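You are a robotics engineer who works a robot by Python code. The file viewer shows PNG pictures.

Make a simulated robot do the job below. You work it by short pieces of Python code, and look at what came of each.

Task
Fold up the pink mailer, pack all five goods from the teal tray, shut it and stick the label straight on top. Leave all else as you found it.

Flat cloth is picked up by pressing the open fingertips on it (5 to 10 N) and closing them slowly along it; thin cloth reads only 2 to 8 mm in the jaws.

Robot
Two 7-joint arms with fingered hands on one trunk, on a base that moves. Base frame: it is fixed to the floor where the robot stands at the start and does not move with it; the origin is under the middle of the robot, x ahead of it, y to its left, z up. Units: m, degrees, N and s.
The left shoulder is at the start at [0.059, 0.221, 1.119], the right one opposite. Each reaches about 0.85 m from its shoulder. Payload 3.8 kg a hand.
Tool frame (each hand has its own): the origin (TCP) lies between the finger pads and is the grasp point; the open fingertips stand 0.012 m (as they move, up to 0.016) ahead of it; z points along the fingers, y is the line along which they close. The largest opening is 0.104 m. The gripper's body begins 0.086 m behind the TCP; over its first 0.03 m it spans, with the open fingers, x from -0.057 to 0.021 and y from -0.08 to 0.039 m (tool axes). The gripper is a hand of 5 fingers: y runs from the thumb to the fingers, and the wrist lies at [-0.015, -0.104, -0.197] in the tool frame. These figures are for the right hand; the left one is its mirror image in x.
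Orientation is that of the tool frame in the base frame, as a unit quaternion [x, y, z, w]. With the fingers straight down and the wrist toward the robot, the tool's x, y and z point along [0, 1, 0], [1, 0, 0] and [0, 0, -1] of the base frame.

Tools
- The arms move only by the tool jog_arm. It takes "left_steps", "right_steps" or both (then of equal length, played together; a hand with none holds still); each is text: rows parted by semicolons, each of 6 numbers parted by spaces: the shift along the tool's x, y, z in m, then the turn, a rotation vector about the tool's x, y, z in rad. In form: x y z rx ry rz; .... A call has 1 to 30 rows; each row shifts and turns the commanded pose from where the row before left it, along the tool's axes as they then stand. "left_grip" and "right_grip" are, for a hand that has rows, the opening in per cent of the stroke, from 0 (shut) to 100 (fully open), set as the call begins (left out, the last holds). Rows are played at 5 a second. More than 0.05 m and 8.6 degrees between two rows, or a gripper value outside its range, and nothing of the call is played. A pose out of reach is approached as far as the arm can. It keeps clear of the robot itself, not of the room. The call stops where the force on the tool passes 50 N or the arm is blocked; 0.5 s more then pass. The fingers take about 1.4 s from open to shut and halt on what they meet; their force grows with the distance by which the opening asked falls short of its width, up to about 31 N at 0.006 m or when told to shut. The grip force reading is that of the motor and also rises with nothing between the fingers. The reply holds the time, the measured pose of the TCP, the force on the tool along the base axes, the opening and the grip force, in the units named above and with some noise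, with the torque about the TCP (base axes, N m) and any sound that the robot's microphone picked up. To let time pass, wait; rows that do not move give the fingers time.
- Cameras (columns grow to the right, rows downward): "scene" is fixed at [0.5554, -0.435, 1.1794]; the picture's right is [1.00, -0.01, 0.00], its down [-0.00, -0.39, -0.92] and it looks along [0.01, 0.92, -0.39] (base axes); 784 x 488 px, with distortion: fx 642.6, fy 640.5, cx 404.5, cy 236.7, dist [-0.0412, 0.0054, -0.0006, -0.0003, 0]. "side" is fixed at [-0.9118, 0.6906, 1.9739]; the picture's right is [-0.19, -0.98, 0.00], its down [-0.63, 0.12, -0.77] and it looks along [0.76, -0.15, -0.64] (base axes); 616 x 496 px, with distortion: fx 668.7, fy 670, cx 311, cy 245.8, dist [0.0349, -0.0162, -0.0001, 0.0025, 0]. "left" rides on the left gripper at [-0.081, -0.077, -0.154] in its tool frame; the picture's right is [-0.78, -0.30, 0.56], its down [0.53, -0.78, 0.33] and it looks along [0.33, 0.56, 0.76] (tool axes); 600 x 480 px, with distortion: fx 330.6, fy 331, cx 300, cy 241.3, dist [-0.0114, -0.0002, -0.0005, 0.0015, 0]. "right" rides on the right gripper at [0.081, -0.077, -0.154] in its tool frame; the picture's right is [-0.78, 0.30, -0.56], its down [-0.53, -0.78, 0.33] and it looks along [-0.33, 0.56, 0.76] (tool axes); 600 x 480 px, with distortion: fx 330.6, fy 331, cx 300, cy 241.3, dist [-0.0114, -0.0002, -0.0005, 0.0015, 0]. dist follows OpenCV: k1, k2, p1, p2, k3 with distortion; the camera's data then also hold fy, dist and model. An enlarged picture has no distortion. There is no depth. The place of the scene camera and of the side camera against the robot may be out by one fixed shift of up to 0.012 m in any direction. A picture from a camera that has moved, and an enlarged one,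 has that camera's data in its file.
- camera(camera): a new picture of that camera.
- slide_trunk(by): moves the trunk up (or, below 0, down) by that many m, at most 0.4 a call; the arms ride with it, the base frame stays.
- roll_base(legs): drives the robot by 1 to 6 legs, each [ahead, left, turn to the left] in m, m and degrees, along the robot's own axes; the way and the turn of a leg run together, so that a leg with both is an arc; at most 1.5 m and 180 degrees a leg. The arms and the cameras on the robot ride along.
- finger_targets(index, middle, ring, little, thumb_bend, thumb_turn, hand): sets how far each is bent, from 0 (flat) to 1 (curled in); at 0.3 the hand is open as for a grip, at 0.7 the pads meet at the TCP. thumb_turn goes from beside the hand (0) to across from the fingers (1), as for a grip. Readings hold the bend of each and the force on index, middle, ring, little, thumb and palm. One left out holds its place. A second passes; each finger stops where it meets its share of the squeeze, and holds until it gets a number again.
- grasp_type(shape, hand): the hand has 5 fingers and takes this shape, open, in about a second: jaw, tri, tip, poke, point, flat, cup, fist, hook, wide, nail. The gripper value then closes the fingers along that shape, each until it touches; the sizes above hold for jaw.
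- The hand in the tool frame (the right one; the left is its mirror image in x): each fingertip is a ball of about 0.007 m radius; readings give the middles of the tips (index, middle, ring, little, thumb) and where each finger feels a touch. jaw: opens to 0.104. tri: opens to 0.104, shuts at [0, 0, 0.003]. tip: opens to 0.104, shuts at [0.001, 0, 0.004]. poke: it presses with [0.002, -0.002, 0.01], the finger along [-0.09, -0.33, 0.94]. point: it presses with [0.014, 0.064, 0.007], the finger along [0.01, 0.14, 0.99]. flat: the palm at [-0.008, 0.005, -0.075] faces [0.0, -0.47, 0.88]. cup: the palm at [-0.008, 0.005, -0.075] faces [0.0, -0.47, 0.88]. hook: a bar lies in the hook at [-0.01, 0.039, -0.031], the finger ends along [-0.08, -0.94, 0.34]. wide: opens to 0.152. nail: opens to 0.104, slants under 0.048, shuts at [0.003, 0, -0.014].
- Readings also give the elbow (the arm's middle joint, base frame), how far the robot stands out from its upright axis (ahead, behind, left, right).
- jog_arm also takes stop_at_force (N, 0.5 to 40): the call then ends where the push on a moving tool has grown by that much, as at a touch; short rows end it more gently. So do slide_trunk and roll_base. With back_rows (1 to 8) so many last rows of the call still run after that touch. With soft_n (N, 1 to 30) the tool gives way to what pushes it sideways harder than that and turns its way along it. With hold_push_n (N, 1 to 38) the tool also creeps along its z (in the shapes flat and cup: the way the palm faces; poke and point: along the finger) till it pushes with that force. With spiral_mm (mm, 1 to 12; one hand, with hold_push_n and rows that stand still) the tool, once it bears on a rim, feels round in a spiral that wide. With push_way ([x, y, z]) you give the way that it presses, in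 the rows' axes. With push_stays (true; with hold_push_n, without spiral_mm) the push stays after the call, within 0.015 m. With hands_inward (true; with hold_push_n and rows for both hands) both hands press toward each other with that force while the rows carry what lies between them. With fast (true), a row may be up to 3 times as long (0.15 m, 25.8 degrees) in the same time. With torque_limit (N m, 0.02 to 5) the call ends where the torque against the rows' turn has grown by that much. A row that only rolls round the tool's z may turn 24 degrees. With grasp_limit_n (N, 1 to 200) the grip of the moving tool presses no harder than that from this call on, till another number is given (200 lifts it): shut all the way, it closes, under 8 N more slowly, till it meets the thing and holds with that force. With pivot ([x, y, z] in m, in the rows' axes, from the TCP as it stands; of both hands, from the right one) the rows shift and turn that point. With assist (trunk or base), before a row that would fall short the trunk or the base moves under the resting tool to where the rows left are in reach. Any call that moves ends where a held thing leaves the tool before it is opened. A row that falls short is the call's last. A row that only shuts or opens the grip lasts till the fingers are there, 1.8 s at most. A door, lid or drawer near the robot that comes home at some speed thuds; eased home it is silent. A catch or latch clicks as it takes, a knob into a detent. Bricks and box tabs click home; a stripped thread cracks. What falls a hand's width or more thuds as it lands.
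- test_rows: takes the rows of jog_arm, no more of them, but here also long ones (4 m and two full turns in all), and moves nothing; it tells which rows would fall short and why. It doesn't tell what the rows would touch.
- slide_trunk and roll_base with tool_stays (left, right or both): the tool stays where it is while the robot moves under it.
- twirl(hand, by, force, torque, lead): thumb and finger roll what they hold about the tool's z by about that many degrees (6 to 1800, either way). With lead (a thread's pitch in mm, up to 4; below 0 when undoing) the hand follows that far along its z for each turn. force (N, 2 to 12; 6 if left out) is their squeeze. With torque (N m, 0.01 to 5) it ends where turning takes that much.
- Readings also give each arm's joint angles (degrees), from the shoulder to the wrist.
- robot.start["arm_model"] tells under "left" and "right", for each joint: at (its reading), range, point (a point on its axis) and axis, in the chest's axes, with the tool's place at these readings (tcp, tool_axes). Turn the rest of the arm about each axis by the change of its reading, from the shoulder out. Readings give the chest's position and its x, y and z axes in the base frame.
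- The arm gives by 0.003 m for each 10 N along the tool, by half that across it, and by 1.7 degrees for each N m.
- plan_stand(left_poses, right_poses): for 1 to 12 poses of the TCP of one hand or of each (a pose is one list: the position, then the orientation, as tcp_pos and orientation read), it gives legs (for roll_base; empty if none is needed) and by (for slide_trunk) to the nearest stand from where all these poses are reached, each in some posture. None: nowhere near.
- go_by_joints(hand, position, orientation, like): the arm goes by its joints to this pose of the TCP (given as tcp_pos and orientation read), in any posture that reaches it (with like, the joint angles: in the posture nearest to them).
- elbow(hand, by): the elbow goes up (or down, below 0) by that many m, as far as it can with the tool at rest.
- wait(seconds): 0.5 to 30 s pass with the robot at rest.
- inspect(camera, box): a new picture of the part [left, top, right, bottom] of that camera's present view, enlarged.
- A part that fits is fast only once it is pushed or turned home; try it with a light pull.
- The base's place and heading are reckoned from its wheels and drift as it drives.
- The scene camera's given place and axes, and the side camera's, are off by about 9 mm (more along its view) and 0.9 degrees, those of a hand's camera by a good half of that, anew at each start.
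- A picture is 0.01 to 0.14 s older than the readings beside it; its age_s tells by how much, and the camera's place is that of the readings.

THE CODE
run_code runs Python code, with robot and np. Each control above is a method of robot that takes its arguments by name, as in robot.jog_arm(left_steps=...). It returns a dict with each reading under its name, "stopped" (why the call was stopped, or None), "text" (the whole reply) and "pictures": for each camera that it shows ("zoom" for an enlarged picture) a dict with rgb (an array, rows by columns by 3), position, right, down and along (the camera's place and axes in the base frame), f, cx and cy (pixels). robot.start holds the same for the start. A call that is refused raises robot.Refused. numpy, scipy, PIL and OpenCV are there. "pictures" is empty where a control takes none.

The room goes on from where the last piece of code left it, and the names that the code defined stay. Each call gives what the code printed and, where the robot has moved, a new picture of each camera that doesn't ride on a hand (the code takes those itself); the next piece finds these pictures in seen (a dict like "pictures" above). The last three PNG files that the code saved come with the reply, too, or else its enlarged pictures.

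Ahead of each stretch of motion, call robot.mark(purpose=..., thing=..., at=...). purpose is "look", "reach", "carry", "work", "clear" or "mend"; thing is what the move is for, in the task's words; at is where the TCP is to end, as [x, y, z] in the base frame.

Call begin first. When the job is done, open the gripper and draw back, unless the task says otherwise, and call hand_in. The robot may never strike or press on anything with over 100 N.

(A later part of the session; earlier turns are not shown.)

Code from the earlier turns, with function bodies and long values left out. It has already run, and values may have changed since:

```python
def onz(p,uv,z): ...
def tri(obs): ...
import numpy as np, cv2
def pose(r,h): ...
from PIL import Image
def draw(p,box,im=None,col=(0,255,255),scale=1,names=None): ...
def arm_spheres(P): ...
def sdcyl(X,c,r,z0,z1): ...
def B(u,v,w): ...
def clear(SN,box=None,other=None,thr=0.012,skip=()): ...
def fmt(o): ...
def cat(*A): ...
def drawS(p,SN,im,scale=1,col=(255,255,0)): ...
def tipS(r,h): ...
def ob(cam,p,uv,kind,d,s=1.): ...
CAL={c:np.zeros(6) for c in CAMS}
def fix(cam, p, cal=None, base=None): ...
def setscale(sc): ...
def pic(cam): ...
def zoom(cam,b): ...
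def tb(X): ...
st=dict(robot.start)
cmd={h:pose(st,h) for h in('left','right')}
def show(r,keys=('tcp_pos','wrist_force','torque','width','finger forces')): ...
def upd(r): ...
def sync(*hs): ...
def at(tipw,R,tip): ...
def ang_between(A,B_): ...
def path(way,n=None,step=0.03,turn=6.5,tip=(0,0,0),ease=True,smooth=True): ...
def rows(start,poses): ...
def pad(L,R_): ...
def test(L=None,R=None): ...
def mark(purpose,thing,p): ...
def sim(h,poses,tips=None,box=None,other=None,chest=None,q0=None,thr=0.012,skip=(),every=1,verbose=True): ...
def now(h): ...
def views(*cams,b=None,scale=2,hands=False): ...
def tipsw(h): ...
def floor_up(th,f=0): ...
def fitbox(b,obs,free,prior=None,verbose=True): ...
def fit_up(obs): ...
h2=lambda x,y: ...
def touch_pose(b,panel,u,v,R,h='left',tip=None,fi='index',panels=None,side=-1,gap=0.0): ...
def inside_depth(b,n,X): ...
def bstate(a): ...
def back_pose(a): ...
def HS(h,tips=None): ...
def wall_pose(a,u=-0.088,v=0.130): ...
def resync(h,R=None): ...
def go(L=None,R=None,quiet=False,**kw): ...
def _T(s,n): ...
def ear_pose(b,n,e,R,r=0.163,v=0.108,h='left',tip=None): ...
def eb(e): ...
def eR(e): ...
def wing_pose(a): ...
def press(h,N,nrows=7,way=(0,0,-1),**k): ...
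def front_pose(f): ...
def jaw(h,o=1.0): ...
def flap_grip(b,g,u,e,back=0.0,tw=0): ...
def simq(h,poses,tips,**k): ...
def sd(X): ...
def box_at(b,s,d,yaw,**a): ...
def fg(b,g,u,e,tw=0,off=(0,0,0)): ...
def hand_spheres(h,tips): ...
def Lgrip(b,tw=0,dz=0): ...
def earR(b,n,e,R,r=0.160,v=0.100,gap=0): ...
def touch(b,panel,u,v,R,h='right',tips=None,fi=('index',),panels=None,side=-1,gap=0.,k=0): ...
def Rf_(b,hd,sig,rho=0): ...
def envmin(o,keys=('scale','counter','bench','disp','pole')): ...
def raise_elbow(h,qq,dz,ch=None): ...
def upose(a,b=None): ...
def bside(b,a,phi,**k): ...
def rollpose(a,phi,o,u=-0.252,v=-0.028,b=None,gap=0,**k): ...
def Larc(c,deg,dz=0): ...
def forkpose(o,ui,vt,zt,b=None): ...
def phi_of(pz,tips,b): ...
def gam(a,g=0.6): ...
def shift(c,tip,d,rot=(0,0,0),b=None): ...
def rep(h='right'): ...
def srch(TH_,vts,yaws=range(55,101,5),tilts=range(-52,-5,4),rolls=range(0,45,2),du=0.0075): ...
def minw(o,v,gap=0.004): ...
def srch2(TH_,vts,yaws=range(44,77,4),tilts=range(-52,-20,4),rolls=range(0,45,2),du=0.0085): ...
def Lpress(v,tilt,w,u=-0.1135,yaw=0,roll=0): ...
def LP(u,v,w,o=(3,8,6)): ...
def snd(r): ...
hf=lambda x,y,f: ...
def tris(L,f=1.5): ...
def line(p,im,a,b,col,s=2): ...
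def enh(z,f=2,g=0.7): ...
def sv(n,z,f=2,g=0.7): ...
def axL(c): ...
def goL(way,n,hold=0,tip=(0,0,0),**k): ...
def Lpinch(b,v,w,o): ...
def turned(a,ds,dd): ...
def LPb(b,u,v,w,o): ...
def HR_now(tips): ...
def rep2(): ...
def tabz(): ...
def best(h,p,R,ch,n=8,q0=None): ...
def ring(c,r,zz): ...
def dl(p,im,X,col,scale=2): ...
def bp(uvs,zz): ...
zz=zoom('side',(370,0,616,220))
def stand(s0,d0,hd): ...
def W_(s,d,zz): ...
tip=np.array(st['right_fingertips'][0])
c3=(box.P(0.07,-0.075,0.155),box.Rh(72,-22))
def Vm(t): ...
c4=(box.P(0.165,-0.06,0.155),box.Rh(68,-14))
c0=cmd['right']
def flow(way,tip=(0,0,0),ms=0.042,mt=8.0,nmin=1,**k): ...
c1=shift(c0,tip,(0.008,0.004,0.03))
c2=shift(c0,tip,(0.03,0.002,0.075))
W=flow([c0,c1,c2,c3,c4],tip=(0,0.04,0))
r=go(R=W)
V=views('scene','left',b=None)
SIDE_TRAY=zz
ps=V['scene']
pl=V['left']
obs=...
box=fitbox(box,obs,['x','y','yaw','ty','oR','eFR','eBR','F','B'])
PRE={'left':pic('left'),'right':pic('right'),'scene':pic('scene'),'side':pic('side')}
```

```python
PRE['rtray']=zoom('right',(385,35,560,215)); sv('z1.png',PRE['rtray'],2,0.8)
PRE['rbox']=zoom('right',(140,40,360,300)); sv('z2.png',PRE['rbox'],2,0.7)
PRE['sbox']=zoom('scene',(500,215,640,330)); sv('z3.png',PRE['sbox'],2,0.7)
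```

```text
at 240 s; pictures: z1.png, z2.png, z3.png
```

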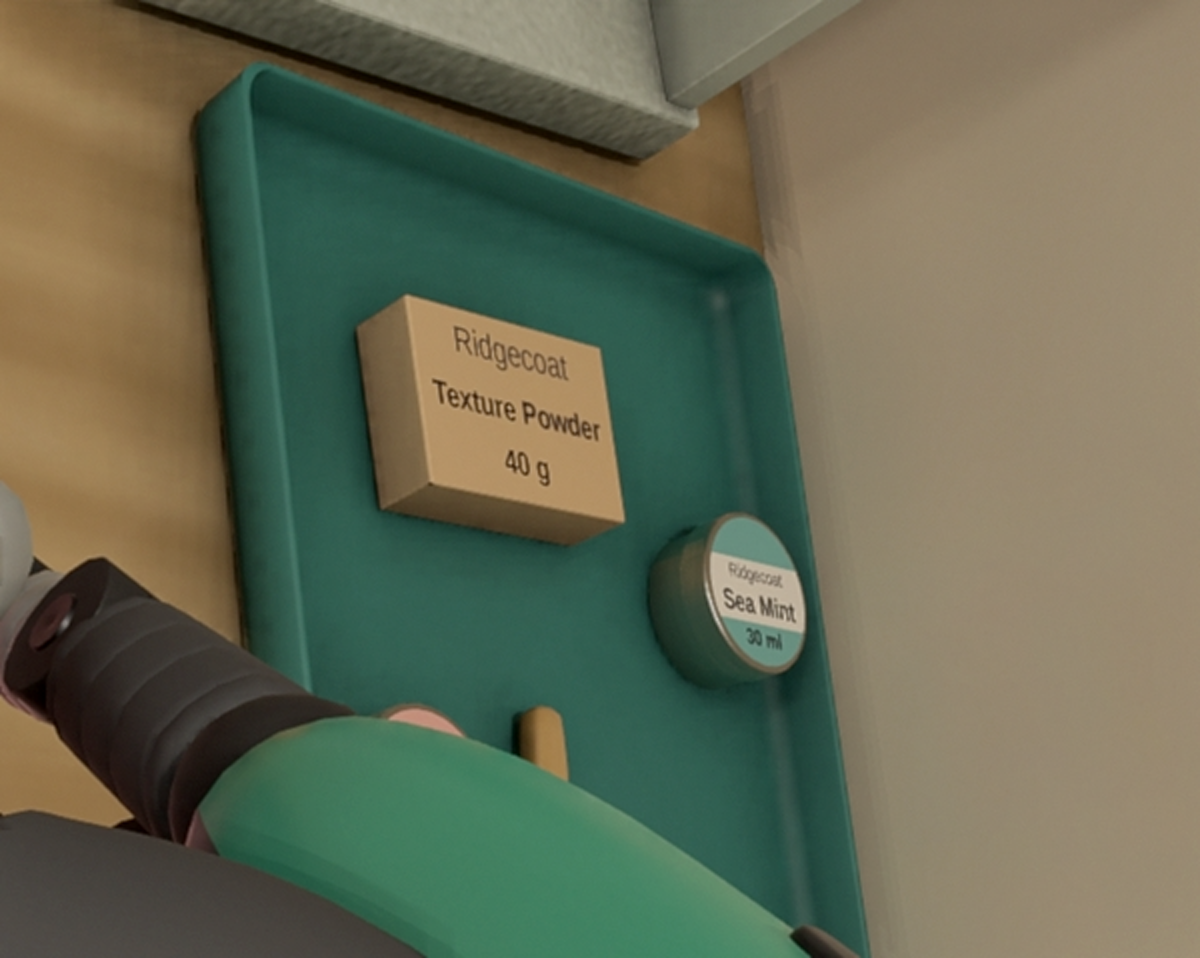

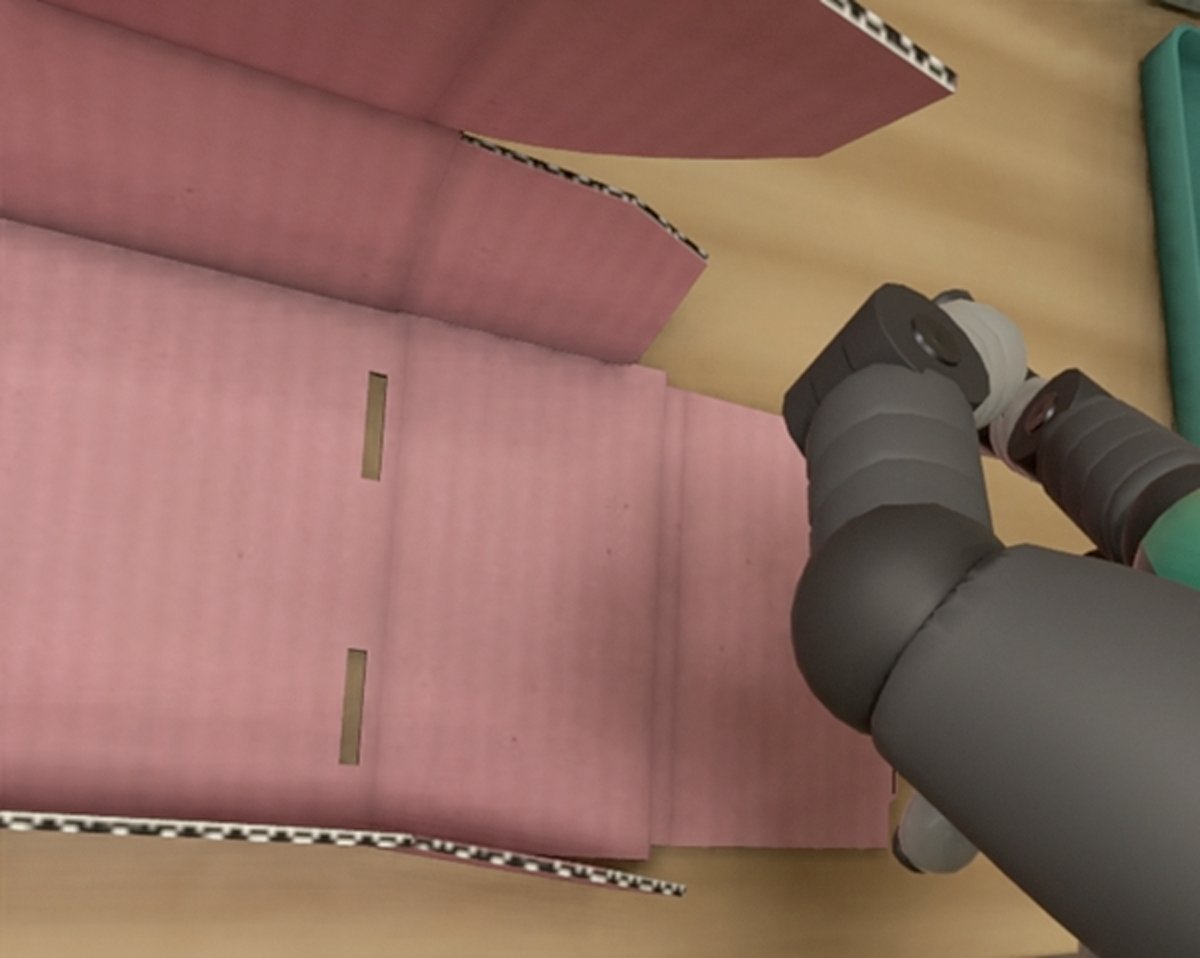

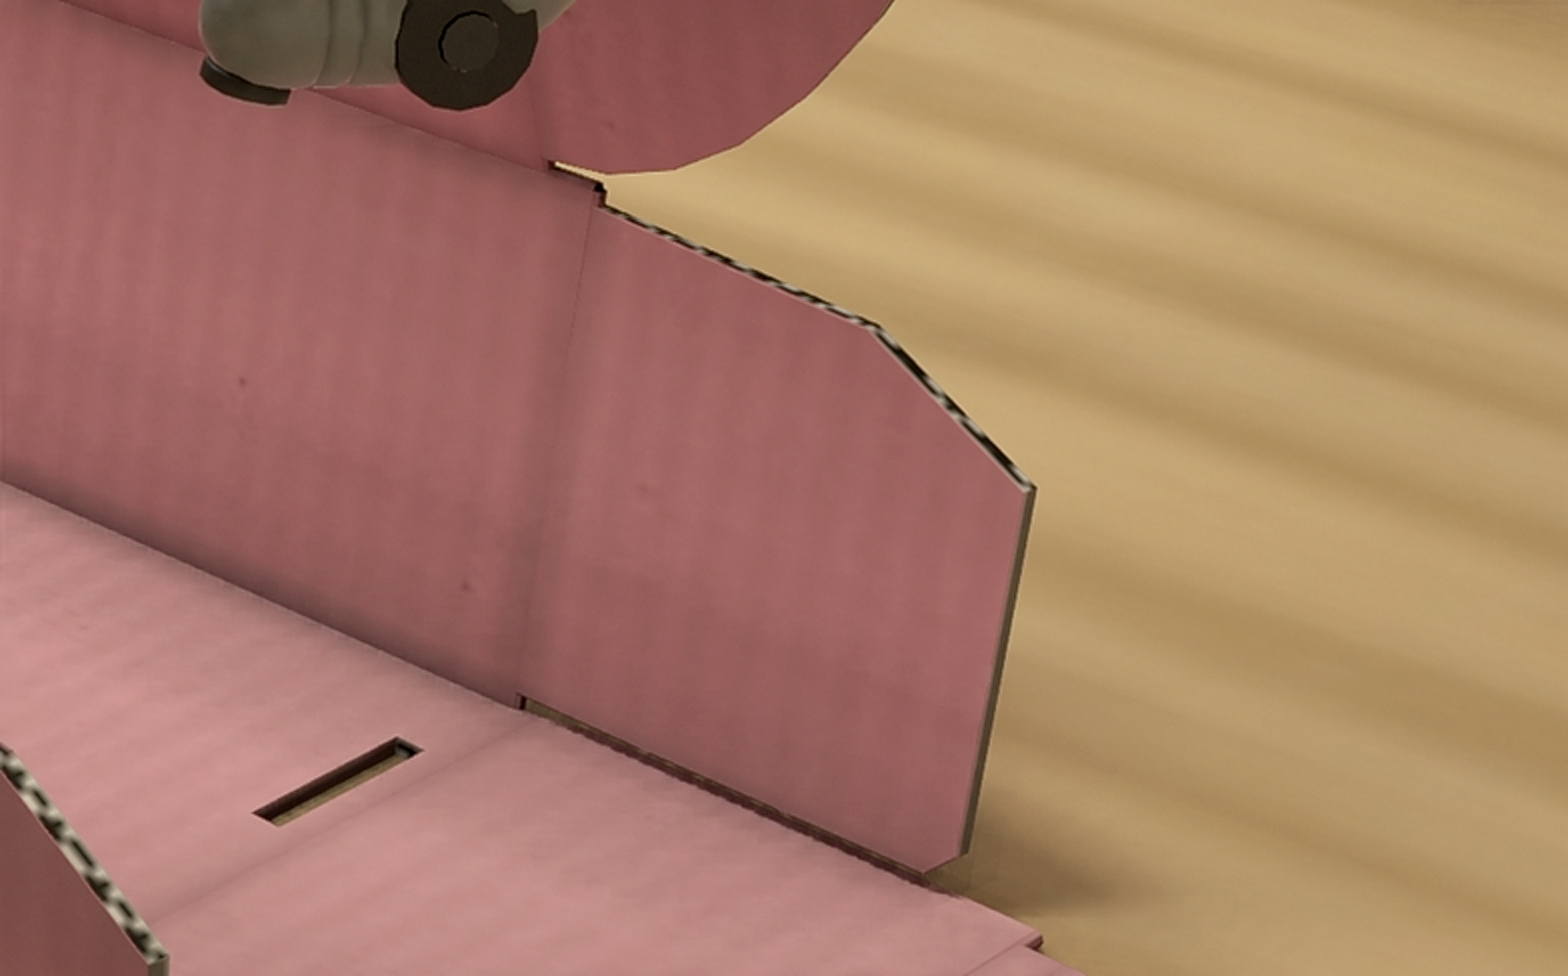

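```python
rt,rb,sb,lt=PRE['rtray'],PRE['rbox'],PRE['sbox'],PRE['ltray']; S_=SIDE_TRAY
def T_(name,obs):
    X,res=tri(obs); print(name,X.round(4),sd(X)[0],[r_.tolist() for r_ in res]); return X
G0={}
G0['c1']=T_('carton near-back',[(rt,h2(405,295)),(S_,h2(187,524))])
G0['c2']=T_('carton far-back',[(rt,h2(600,348)),(S_,h2(239,478))])
G0['c3']=T_('carton far-front',[(rt,h2(624,521)),(S_,h2(302,498))])
G0['c4']=T_('carton near-front',[(rt,h2(430,484)),(S_,h2(253,543)),(lt,np.array([145,261]))] if False else [(rt,h2(430,484)),(S_,h2(253,543))])
T_('carton bottom',[(rt,h2(381,509)),(S_,h2(254,565))])
G0['mint']=T_('mint',[(rt,h2(755,594)),(S_,h2(353,469)),(lt,np.array([146,199]))])
G0['blush']=T_('blush',[(S_,h2(356,588)),(lt,np.array([290,167]))])
G0['handle']=T_('handle end',[(rt,h2(540,712)),(S_,h2(353,547))])
print('wax',onz(S_,h2(509,531)[None],G0['mint'][2]),'bristle',onz(S_,h2(497,594)[None],0.832))
obs=[(sb,h2(595,190),'B',(112.5,142)),(sb,h2(518,709),'B',(112.5,71)),(sb,h2(1027,492),'eBR',(179,125)),(sb,h2(1043,938),'oR',(189.1,71)),(sb,h2(338,782),'floor',(110,37.5)),
     (rb,h2(375,426),'floor',(110,37.5)),(rb,h2(353,707),'floor',(110,-37.5)),(rb,h2(666,372),'oR',(189.1,71)),(rb,h2(649,858),'oR',(189.1,-71)),(rb,h2(887,849),'iR',(267.5,-64)),(rb,h2(460,137),'eBR',(112.5,140)),(rb,h2(703,261),'eBR',(179,125)),
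     (rb,h2(412,834),'F',(112.5,-142)),(rb,h2(686,885),'eFR',(179,-125)),(rb,h2(950,92),'wR',(170,249)),(ps,h2(1170,327),'wR',(170,249)),(ps,h2(626,428),'F',(-112.5,-142),-3),(ps,h2(764,188),'lid',(-105,278))]
box=fitbox(box,obs,['x','y','yaw','eFR','eBR','F','B','lid','wR'])
```

```text
carton near-back [1.0161 0.0388 0.8568] [0.3527 0.2776] [[2.8, -3.6], [0.5, 1.3]]
carton far-back [ 1.0421 -0.0068  0.8761] [0.4026 0.2612] [[3.9, -2.8], [0.1, 1.5]]
carton far-front [ 0.9215 -0.0104  0.926 ] [0.3153 0.1778] [[-0.2, 1.5], [-0.4, -0.2]]
carton near-front [0.9598 0.0067 0.8699] [0.3323 0.2161] [[0.6, -2.3], [0.6, 0.5]]
carton bottom [0.9649 0.0038 0.8498] [0.3381 0.2174] [[-0.2, 1.4], [-0.4, -0.3]]
mint [ 1.0969 -0.1171  0.8436] [0.5171 0.2158] [[4.6, 2.0], [-0.6, 1.8], [-3.3, 1.5]]
blush [ 0.9264 -0.0636  0.8433] [0.3546 0.1415] [[0.7, 0.9], [-4.1, 0.4]]
handle end [ 0.9669 -0.0695  0.854 ] [0.3886 0.1642] [[5.1, 3.8], [-2.1, 0.9]]
wax [[ 0.9876 -0.2031  0.8436]] bristle [[ 0.92   -0.1698  0.832 ]]
fit [0.5908 0.2369 0.8243] -49.47 [0.     0.0274 0.    ] {'B': 85.2, 'lid': 24.8, 'wL': -17.4, 'eBL': 90.0, 'F': 88.0, 'eFL': 90.0, 'eFR': -7.4, 'wR': -0.7, 'oL': 90.0, 'sL': 78.0, 'iL': 102.0, 'eBR': -0.3, 'oR': -0.3, 'flap': -22.0} res mm [-1.  -0.  -0.5 -1.9 -0.6 -0.7 -2.4 -0.9  0.5 -0.4  0.5 -1.4 -0.1  0.1  0.4  0.1 -0.8  0.6  0.5  0.5 -0.2 -0.5  3.3 -0.2 -0.6 -1.5  0.8  0.1  3.6 -1.  -1.6  2.2 -1.5  0.9  0.6  1. ]
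at 240 s; pictures: none, as the robot has not moved
```

```python
LREL=(pose(st,'left'),box.copy())
mark('reach','pink mailer: right side wall',pose(st,'right')[0])
r=upd(robot.roll_base(legs=[[0.1177,0.0375,40]],tool_stays='both')); print(r['text'])
V=views('scene','left','right',b=box)
```

```text
t: 246.8
left_tcp_pos: [0.5187, 0.3179, 0.8639]
left_orientation: [0.954, 0.301, -0.002, 0.0]
left_wrist_force: [-1.2, -0.3, 0.4]
left_torque: [-0.02, -0.04, -0.06]
left_width: 0.0017
left_grip_force: 19.5
left_shape: jaw
left_bend: [0.7, 0.71, 0.71, 0.72, 0.65, 1.0]
left_finger forces: [9.6, 6.7, 1.8, 0.5, 18.5, 0.5]
left_fingertips: [[-0.0059, 0.0056, 0.0037], [0.011, 0.0043, 0.0036], [0.0271, 0.0035, 0.0004], [0.0426, 0.0025, -0.0129], [0.0005, -0.0142, 0.0028]]
left_touch: [[-0.0073, 0.0007, 0.0044], [0.011, -0.0001, 0.0041], [0.027, -0.0015, -0.0005], [0.0407, -0.0037, -0.0134], [0.0012, -0.0088, 0.0026]]
left_joint angles: [90.8, 22.0, -87.6, 86.6, 102.5, -57.3, -36.5]
left_elbow: [0.1604, 0.5243, 1.073]
right_tcp_pos: [0.6231, 0.0497, 0.9773]
right_orientation: [0.616, 0.778, -0.096, -0.076]
right_wrist_force: [0.1, 0.2, 0.6]
right_torque: [-0.04, -0.01, -0.01]
right_width: 0.0516
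right_grip_force: 0.1
right_shape: fingers
right_bend: [0.0, 0.64, 1.0, 1.0, 1.0, 0.11]
right_finger forces: [0.1, 0.0, 0.0, 0.0, 0.0, 0.1]
right_fingertips: [[0.0122, 0.0955, -0.025], [-0.012, 0.0241, -0.0103], [-0.0252, -0.0109, -0.0631], [-0.0357, -0.0098, -0.0673], [0.0378, 0.0481, -0.0619]]
right_joint angles: [117.3, 94.7, -91.6, 130.9, -101.1, 91.9, -119.0]
right_elbow: [0.4738, -0.2799, 1.12]
trunk travel left (down, up): [-0.198, 0.258]
robot x, y, heading: [0.0969, 0.0693, 39.4]
stands out: [0.558, 0.344, 0.368, 0.581]
chest position: [0.1109, 0.0872, 1.1245]
chest axes: [[0.7585, 0.628, -0.1739], [-0.6377, 0.7703, 0.0001], [0.1341, 0.1108, 0.9848]]
at 247 s; pictures: scene, side, v_scene.png, v_left.png, v_right.png
```

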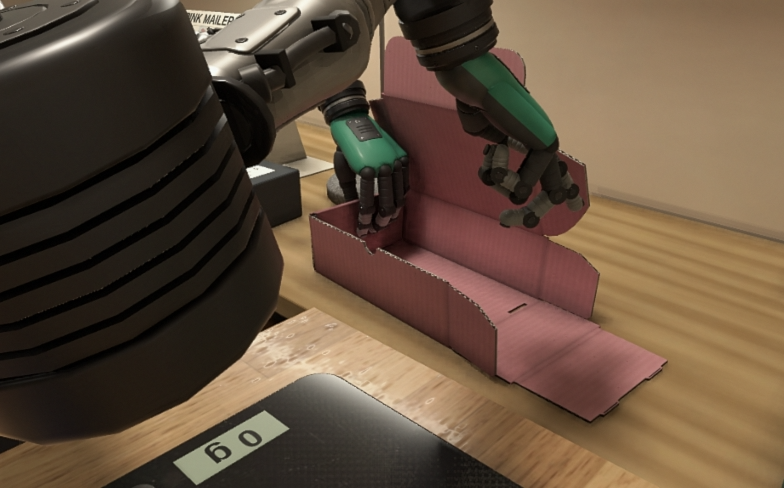

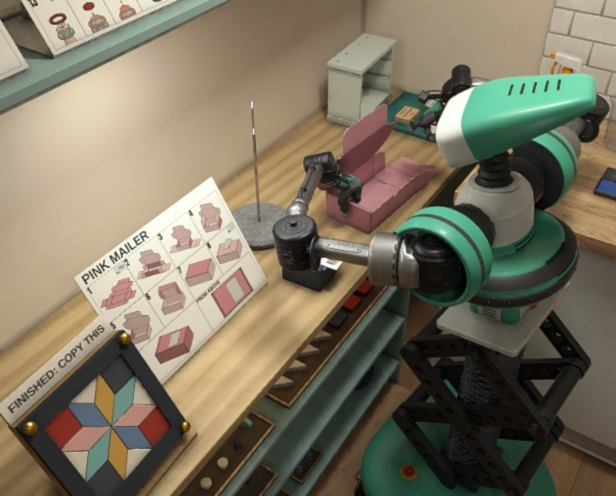

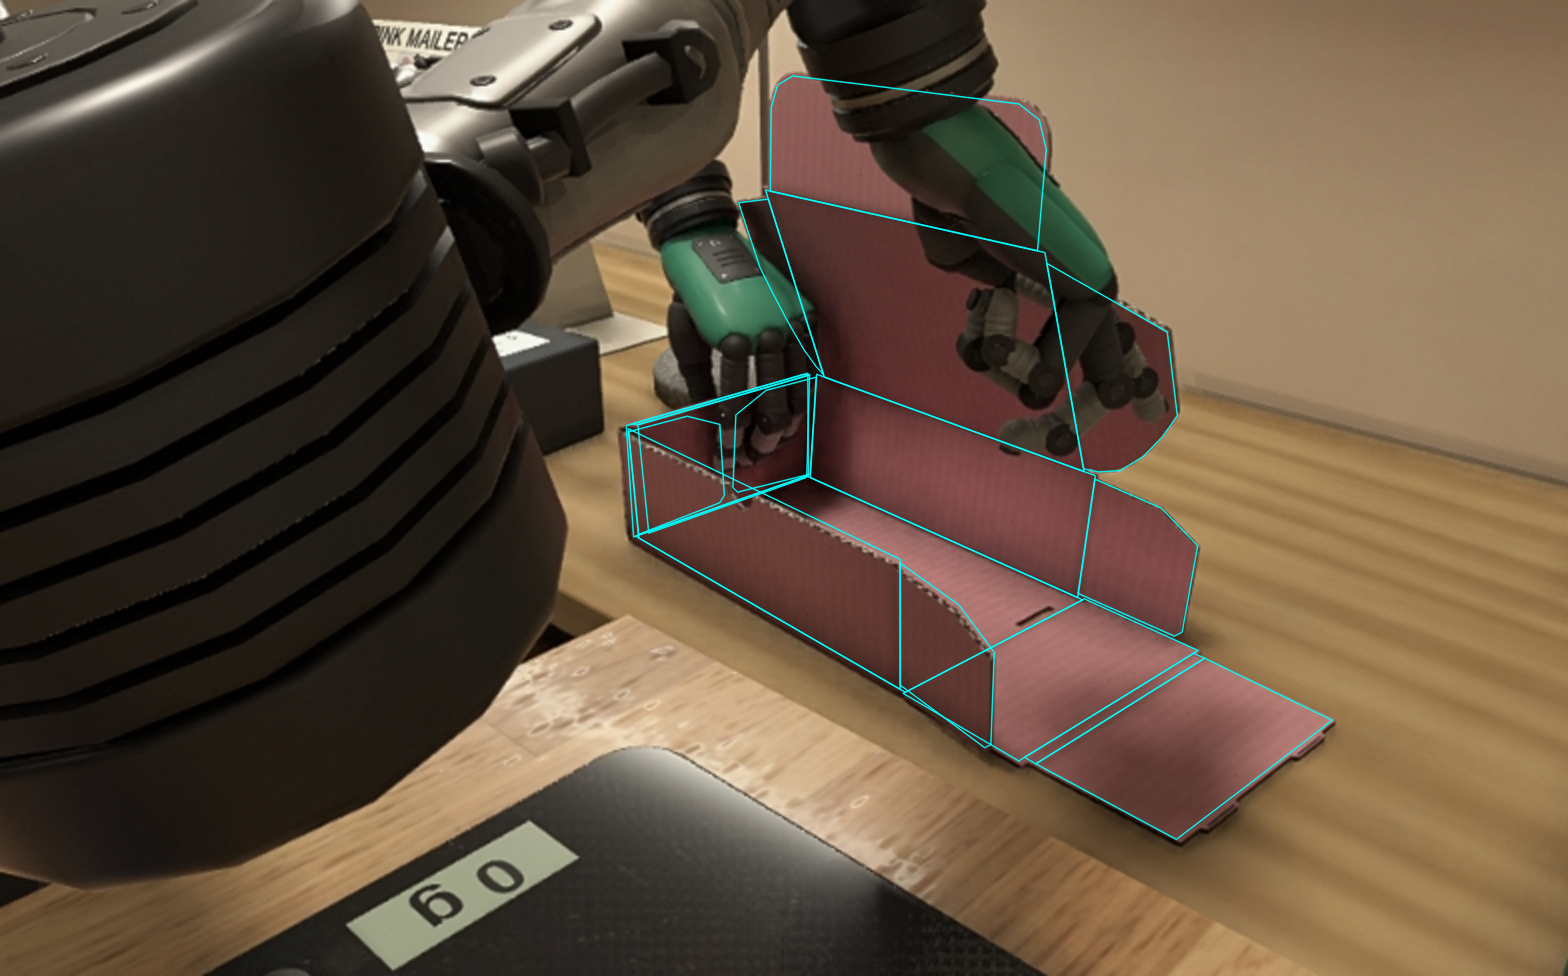

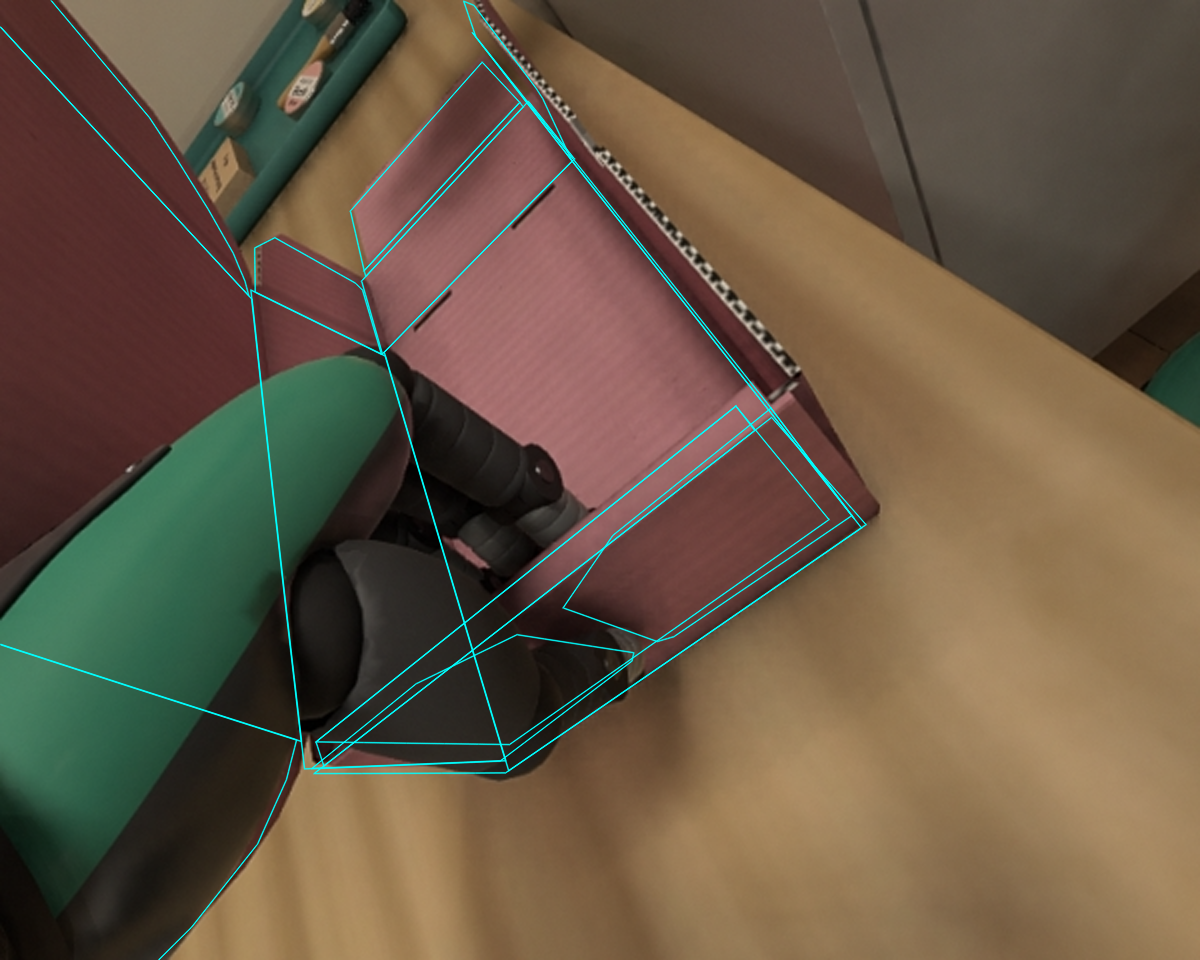

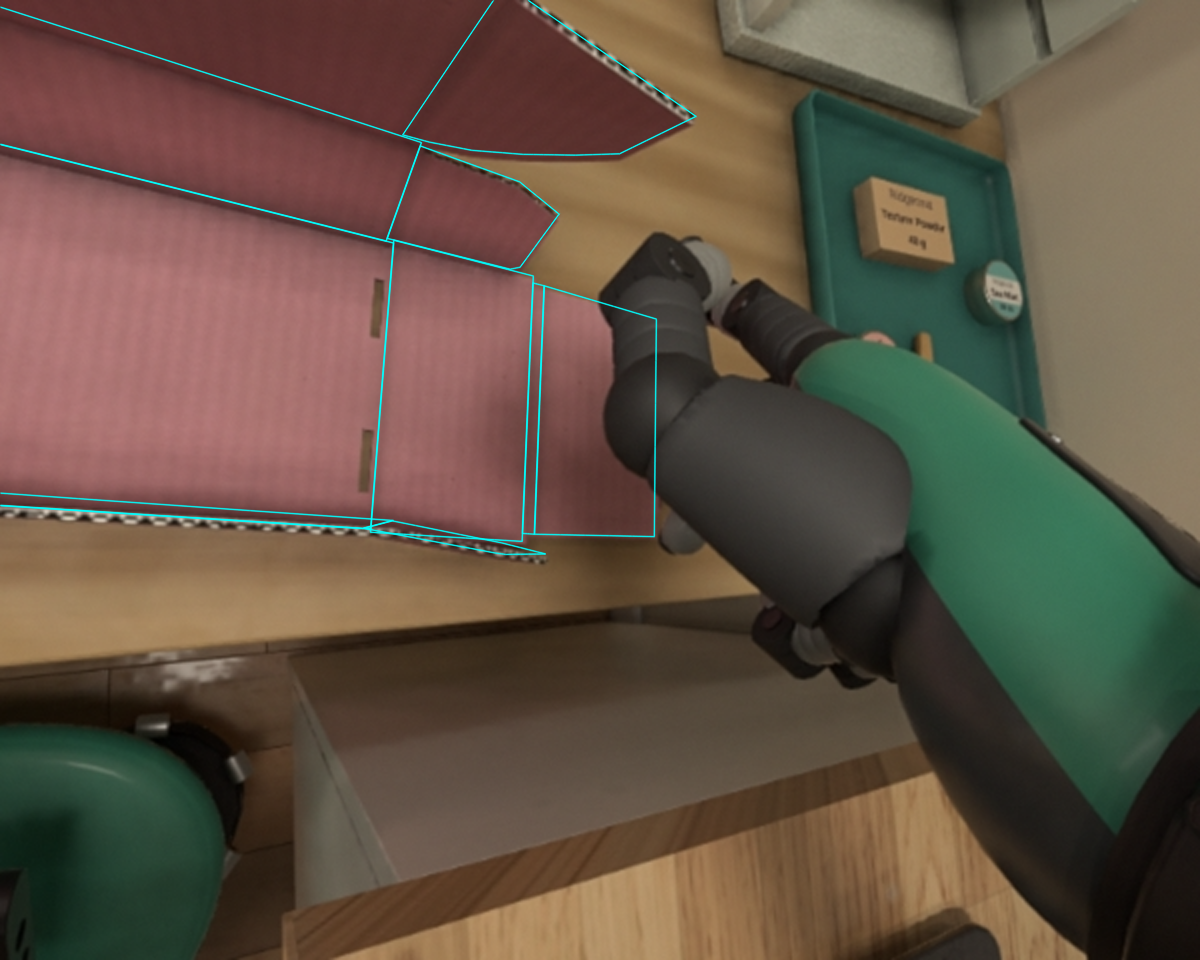

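```python
def flowpts(p0,p1,pts):
    g=lambda p:cv2.GaussianBlur(cv2.cvtColor(np.ascontiguousarray(p['rgb']),cv2.COLOR_RGB2GRAY),(3,3),0)
    a,b_=g(p0).astype(np.float32),g(p1).astype(np.float32); out=[]
    for x,y in pts:
        x,y=int(x),int(y); t=a[max(y-12,0):y+13,x-12:x+13]; y0=max(y-20,0); s=b_[y0:y+21,x-20:x+21]
        m=cv2.matchTemplate(cv2.resize(s,None,fx=4,fy=4,interpolation=cv2.INTER_CUBIC),cv2.resize(t,None,fx=4,fy=4,interpolation=cv2.INTER_CUBIC),cv2.TM_CCOEFF_NORMED)
        _,mx,_,l=cv2.minMaxLoc(m); out.append(((x,y),(x+l[0]/4-8,y+l[1]/4-(max(y-12,0)-y0)),mx))
    return out
for cam,pts in(('right',[(450,110,0.85),(498,147,0.845),(405,50,0.84),(363,25,0.83),(147,460,0.91),(488,465,0.93)]),('left',[(152,43,0.845),(116,52,0.845),(115,80,0.85),(200,22,0.83)])):
    for (a,b_,mx),pt in zip(flowpts(PRE[cam],V[cam],[p[:2] for p in pts]) if True else [],pts):
        d=onz(V[cam],np.array([b_]),pt[2])[0]-onz(PRE[cam],np.array([a],float),pt[2])[0]; print(cam,pt,round(mx,2),(d*1000).round(1))
print(flowpts(PRE['scene'],V['scene'],[(358,130),(368,220),(520,200),(590,410),(315,215)]))
print(V['scene']['position'],PRE['scene']['position'],list(CAL))
```

```text
right (450, 110, 0.85) 0.99 [ 0.8 -2.4  0. ]
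right (498, 147, 0.845) 1.0 [ 0.7 -3.1  0. ]
right (405, 50, 0.84) 0.99 [ 0.5 -2.2  0. ]
right (363, 25, 0.83) 0.99 [ 0.8 -2.1  0. ]
right (147, 460, 0.91) 0.72 [-0.4 -0.8  0. ]
right (488, 465, 0.93) 1.0 [-1.1 -2.1  0. ]
left (152, 43, 0.845) 1.0 [-0.7  0.5  0. ]
left (116, 52, 0.845) 1.0 [-0.8  0.2  0. ]
left (115, 80, 0.85) 1.0 [-1.4  0.2  0. ]
left (200, 22, 0.83) 1.0 [-0.4  0.6  0. ]
[((358, 130), (357.25, 130.5), 0.9889653325080872), ((368, 220), (366.75, 220.5), 0.9762316346168518), ((520, 200), (518.0, 200.5), 0.9957262277603149), ((590, 410), (590.0, 411.25), 0.9912768602371216), ((315, 215), (314.25, 215.5), 0.9896048903465271)]
[ 0.5608 -0.4399  1.1769] [ 0.5608 -0.4399  1.1769] ['left', 'right', 'scene', 'side']
at 247 s; pictures: none, as the robot has not moved
```

```python
DRIFT=np.array([0.0005,-0.002,0]); _fix0=fix
def fix(cam,p,cal=None,base=None):
    o=_fix0(cam,p,cal,base)
    if cam in('scene','side'): o['position']=o['position']+DRIFT
    return o
box.c=box.c+box.R@np.array([0.0005,-0.003,0]); box.tilt[:]=0
sync('left','right')
mark('reach','pink mailer: lid',cmd['right'][0])
r=upd(robot.grasp_type(shape='wide',hand='right')); print(r['stopped'],r['right_fingertips'],r['right_bend'],r['right_width'])
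V=views('scene','left','right',b=None,hands=True)
```

```text
None [[0.0058, 0.0834, -0.0152], [-0.0111, 0.0801, -0.0112], [-0.0283, 0.0745, -0.0114], [-0.0468, 0.0691, -0.0283], [0.0081, -0.0792, -0.0104]] [0.14, 0.18, 0.21, 0.13, 0.0, 0.78] 0.1269
at 248 s; pictures: scene, side, v_scene.png, v_left.png, v_right.png
```

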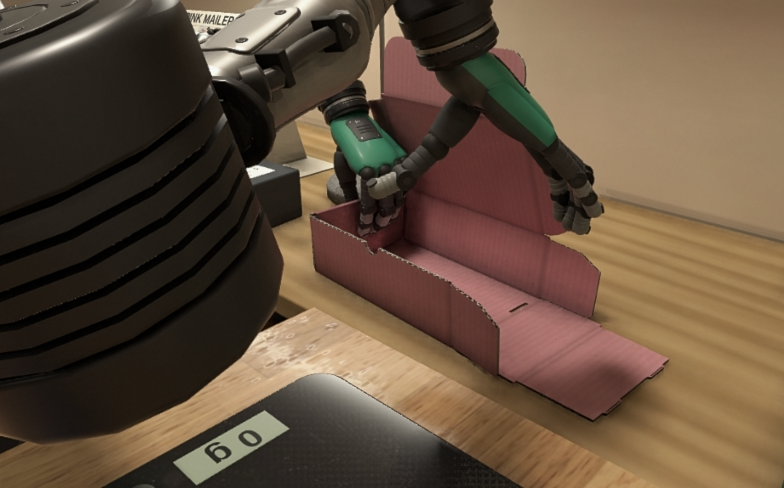

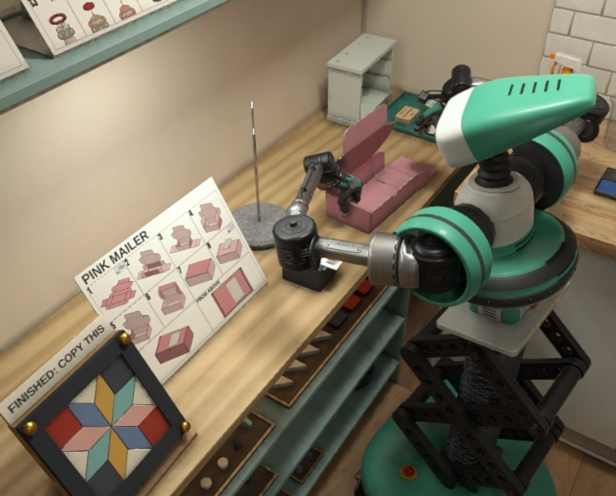

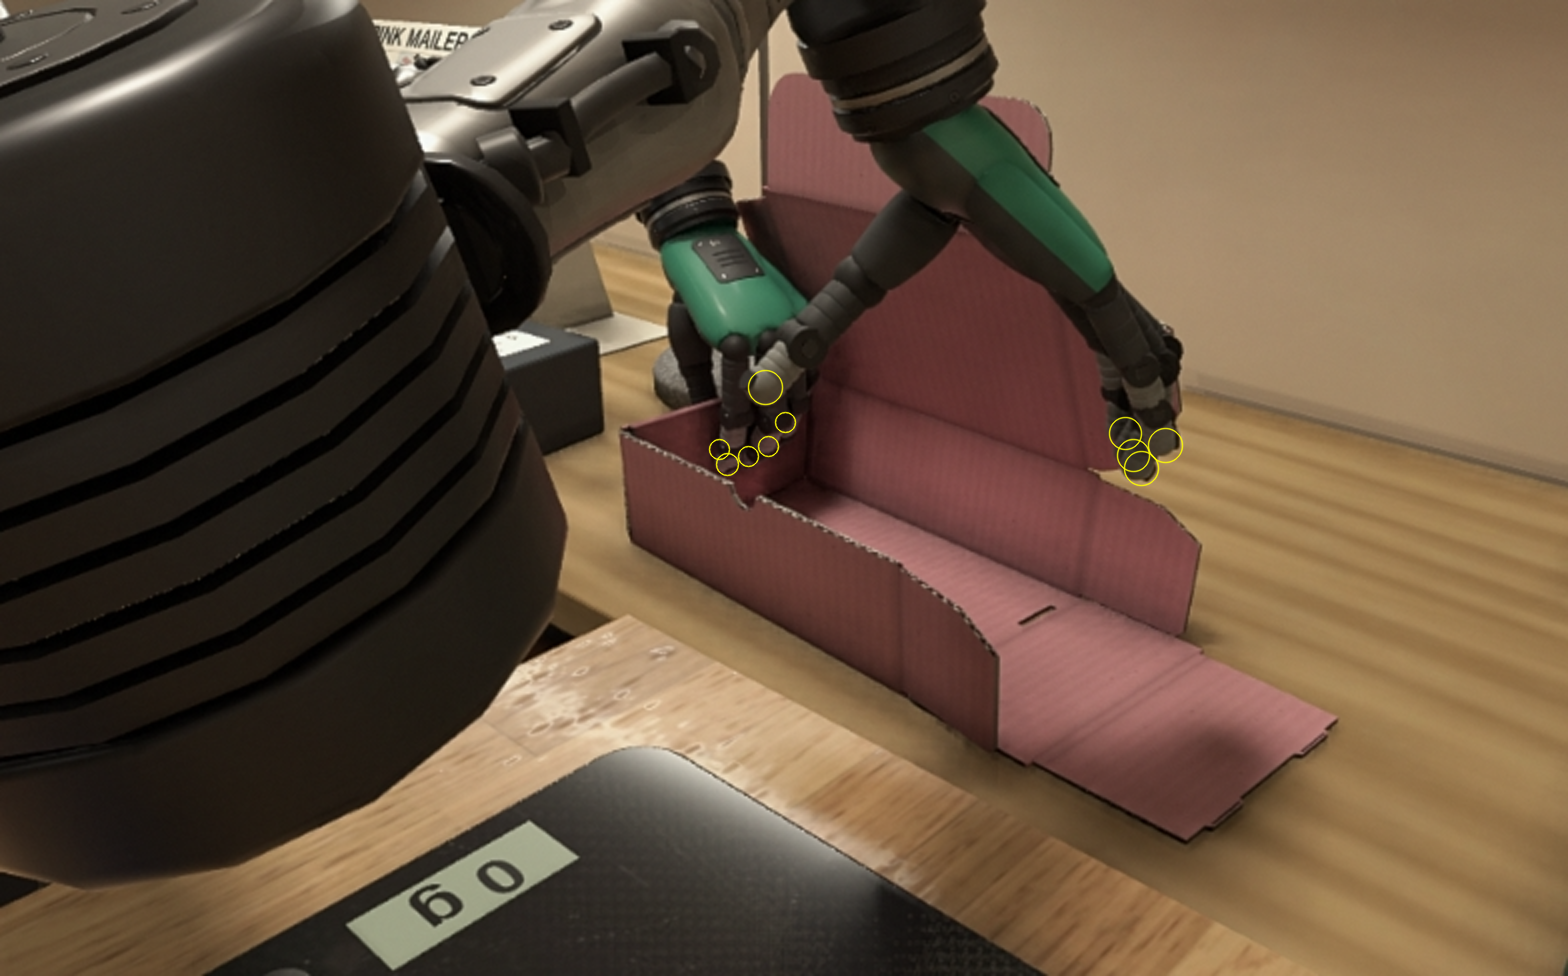

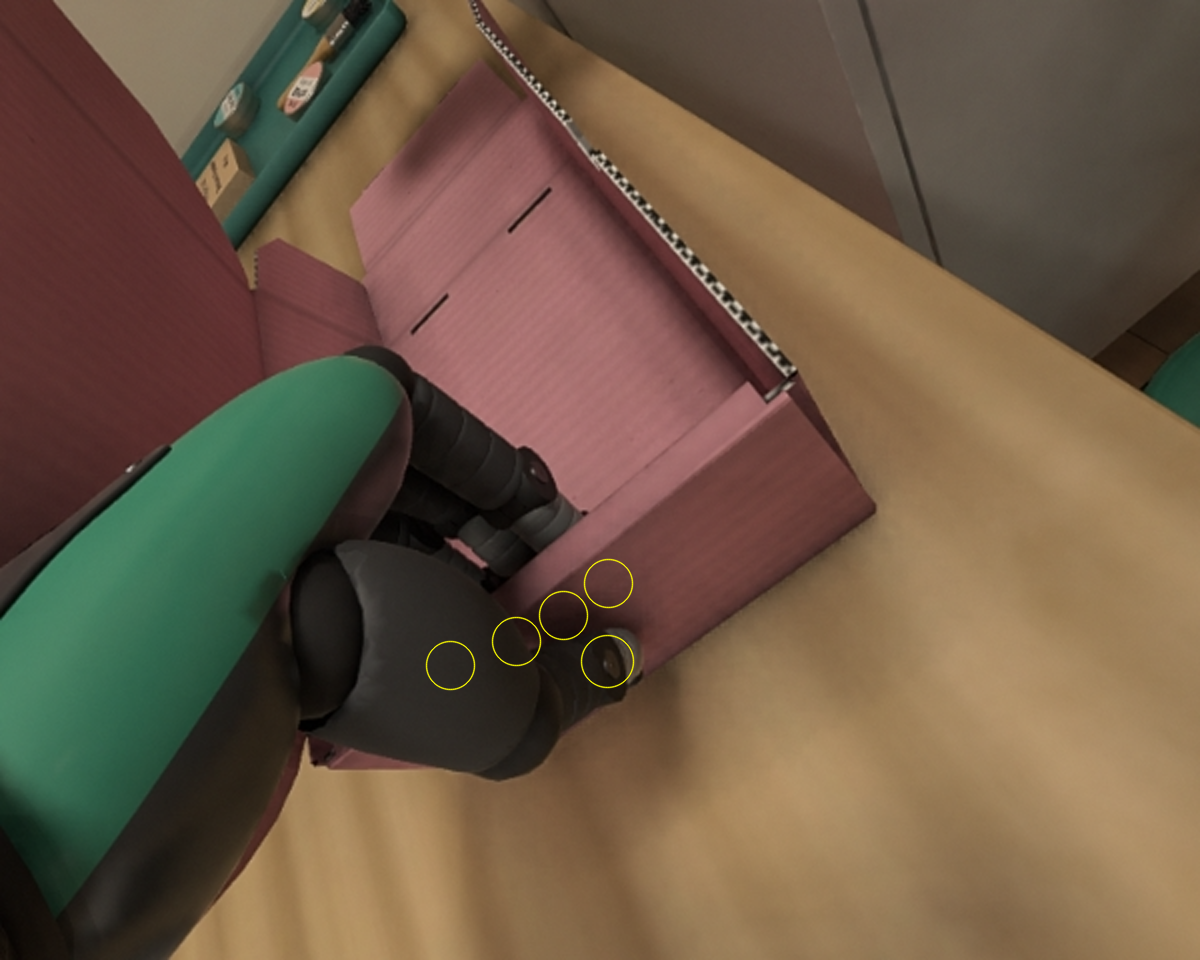

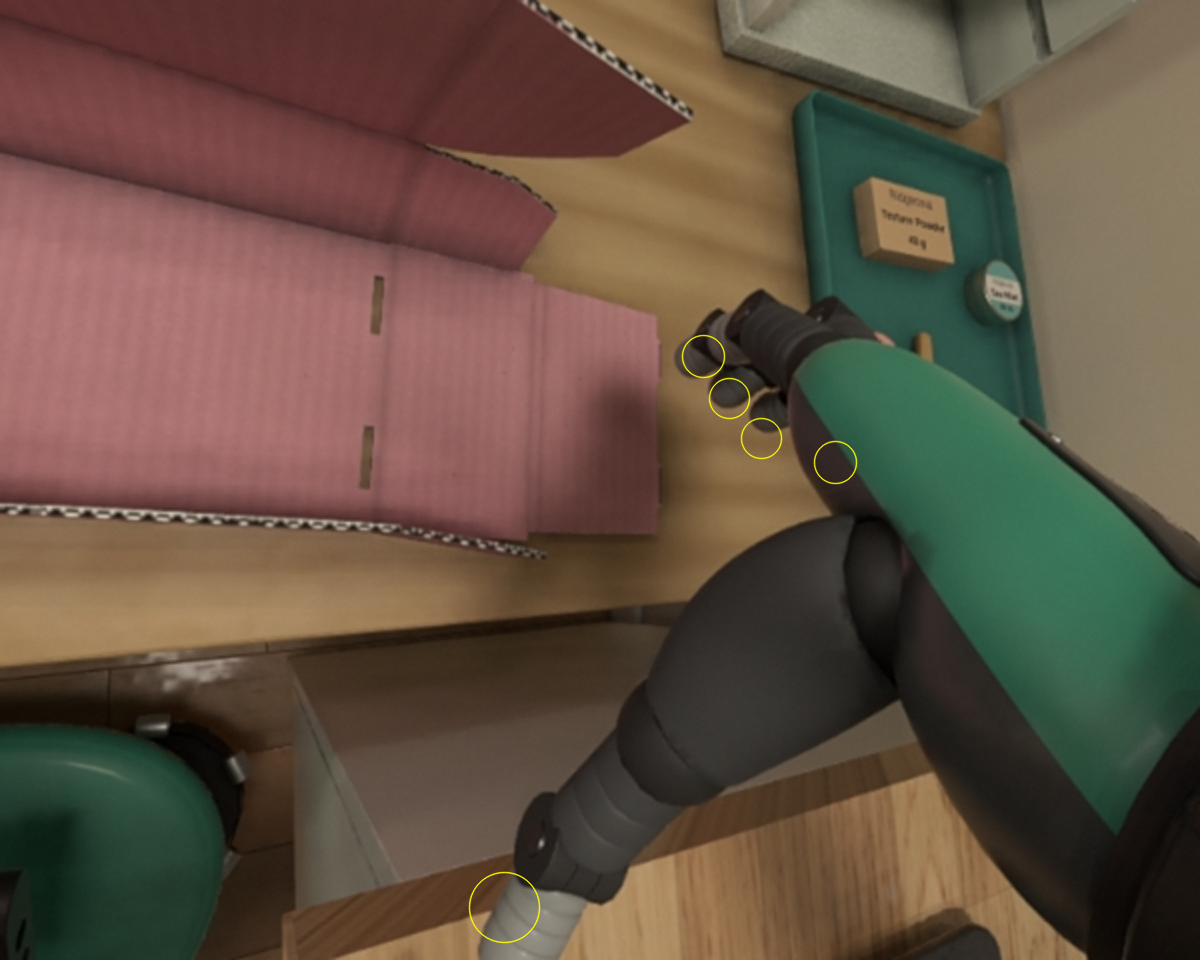

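```python
WIDE=np.array([[0.006,0.085,-0.016],[-0.011,0.086,-0.016],[-0.028,0.085,-0.02],[-0.047,0.078,-0.038],[0,-0.085,-0.014]])
box.yaw+=0.5; box.c=box.c+box.R@np.array([0,0.001,0])
FI=('index','middle','ring','little','palm')
def lidpose(a,o,u=0.05,v=0.235): return touch(box.copy(lid=a),'lid',u,v,box.Rh(*o),tips=WIDE,fi=FI,panels=['lid','flap'],side=1)
P=[(24,(68,-12)),(0,(68,-6)),(-30,(68,0)),(-56,(68,4))]
way=[cmd['right']]+[lidpose(a,o) for a,o in P]
for (a,o),c in zip(P,way[1:]): print(a,box.inv(c[0]).round(3),box.inv(c[0]+c[1]@WIDE[0]).round(3))
_=simq('right',way[1:],WIDE,box=[box.copy(lid=a) for a,o in P],other=now('left'),thr=0.012)
```

```text
24 [[ 0.023 -0.052  0.155]] [[0.05  0.03  0.153]]
0 [[ 0.023 -0.005  0.157]] [[0.05  0.078 0.164]]
-30 [[0.024 0.042 0.136]] [[0.05  0.123 0.152]]
-56 [[0.024 0.073 0.101]] [[0.05  0.153 0.123]]
   0  middle/lid:0 middle/flap:0 index/lid:6 index/flap:7 
   1  index/lid:0 middle/lid:5 
   2  index/lid:0 middle/lid:4 
   3  index/lid:-1 middle/lid:2 ring/lid:9 ('q', [109.0, 56.0, -100.0, 115.0, -128.0, 79.0, -95.0], 'elb', [0.25, -0.25, 0.32])
at 248 s; pictures: none, as the robot has not moved
```

```python
mark('work','pink mailer: held down by its left wall',cmd['left'][0])
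r=press('left',12,nrows=3,push_stays=True,quiet=True); print(r['stopped'],r['left_wrist_force'],r['right_fingertips'])
WIDE=np.array(r['right_fingertips'])
def lidpose(a,o,u=0.06,v=0.235,gap=0): return touch(box.copy(lid=a),'lid',u,v,box.Rh(*o),tips=WIDE,fi=FI,panels=['lid','flap'],side=1,gap=gap)
way=[cmd['right'],lidpose(24,(68,-12),u=0.085,gap=0.008),lidpose(0,(68,-6)),lidpose(-30,(68,0)),lidpose(-56,(68,4))]
W=flow(way,ms=0.03)
mark('work','pink mailer: lid bent back open',W[-1][0])
r=go(R=W+[W[-1]]*3); snd(r)
V=views('scene','left','right',b=box.copy(lid=-56))
```

```text
None [-2.5, 0.2, 11.8] [[0.0058, 0.0834, -0.0152], [-0.0116, 0.0826, -0.0129], [-0.0276, 0.0848, -0.0166], [-0.0457, 0.0775, -0.0378], [0.0003, -0.0833, -0.0144]]
t 251.9 stopped: None
  left {'tcp_pos': [0.5193, 0.3177, 0.862], 'wrist_force': [0.8, -0.8, 11.5], 'torque': [0.06, 0.05, 0.0], 'width': 0.002, 'finger forces': [12.4, 7.1, 1.2, 0.3, 19.9, 0.0]}
  right {'tcp_pos': [0.6661, 0.2575, 0.9293], 'wrist_force': [-1.8, -0.5, 0.0], 'torque': [0.07, -0.11, -0.01], 'width': 0.1523, 'finger forces': [1.7, 0.0, 0.1, 0.0, 0.0, 0.0]}
  + left_mean force [1.22, 0.18, 11.14]
  + left_still pressing with 12
  + left_touch [[-0.0064, 0.0016, 0.0037], [0.0097, -0.0008, 0.0032], [0.0254, -0.0026, 0.0001], None, [0.001, -0.0095, 0.0035]]
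  + right_mean force [-1.37, -0.53, 1.3]
  + right_touch [[0.0106, 0.0903, -0.011], None, None, None, None]
  + right joints allow a turn about the tool's z of [300.0, -50.0]
  err right [-2.1 -0.3  2.2] 0.2 elbow [0.567, -0.1265, 1.1377] [109.1, 58.0, -99.6, 115.3, -127.5, 78.7, -96.9]
at 252 s; pictures: scene, side, v_scene.png, v_left.png, v_right.png
```

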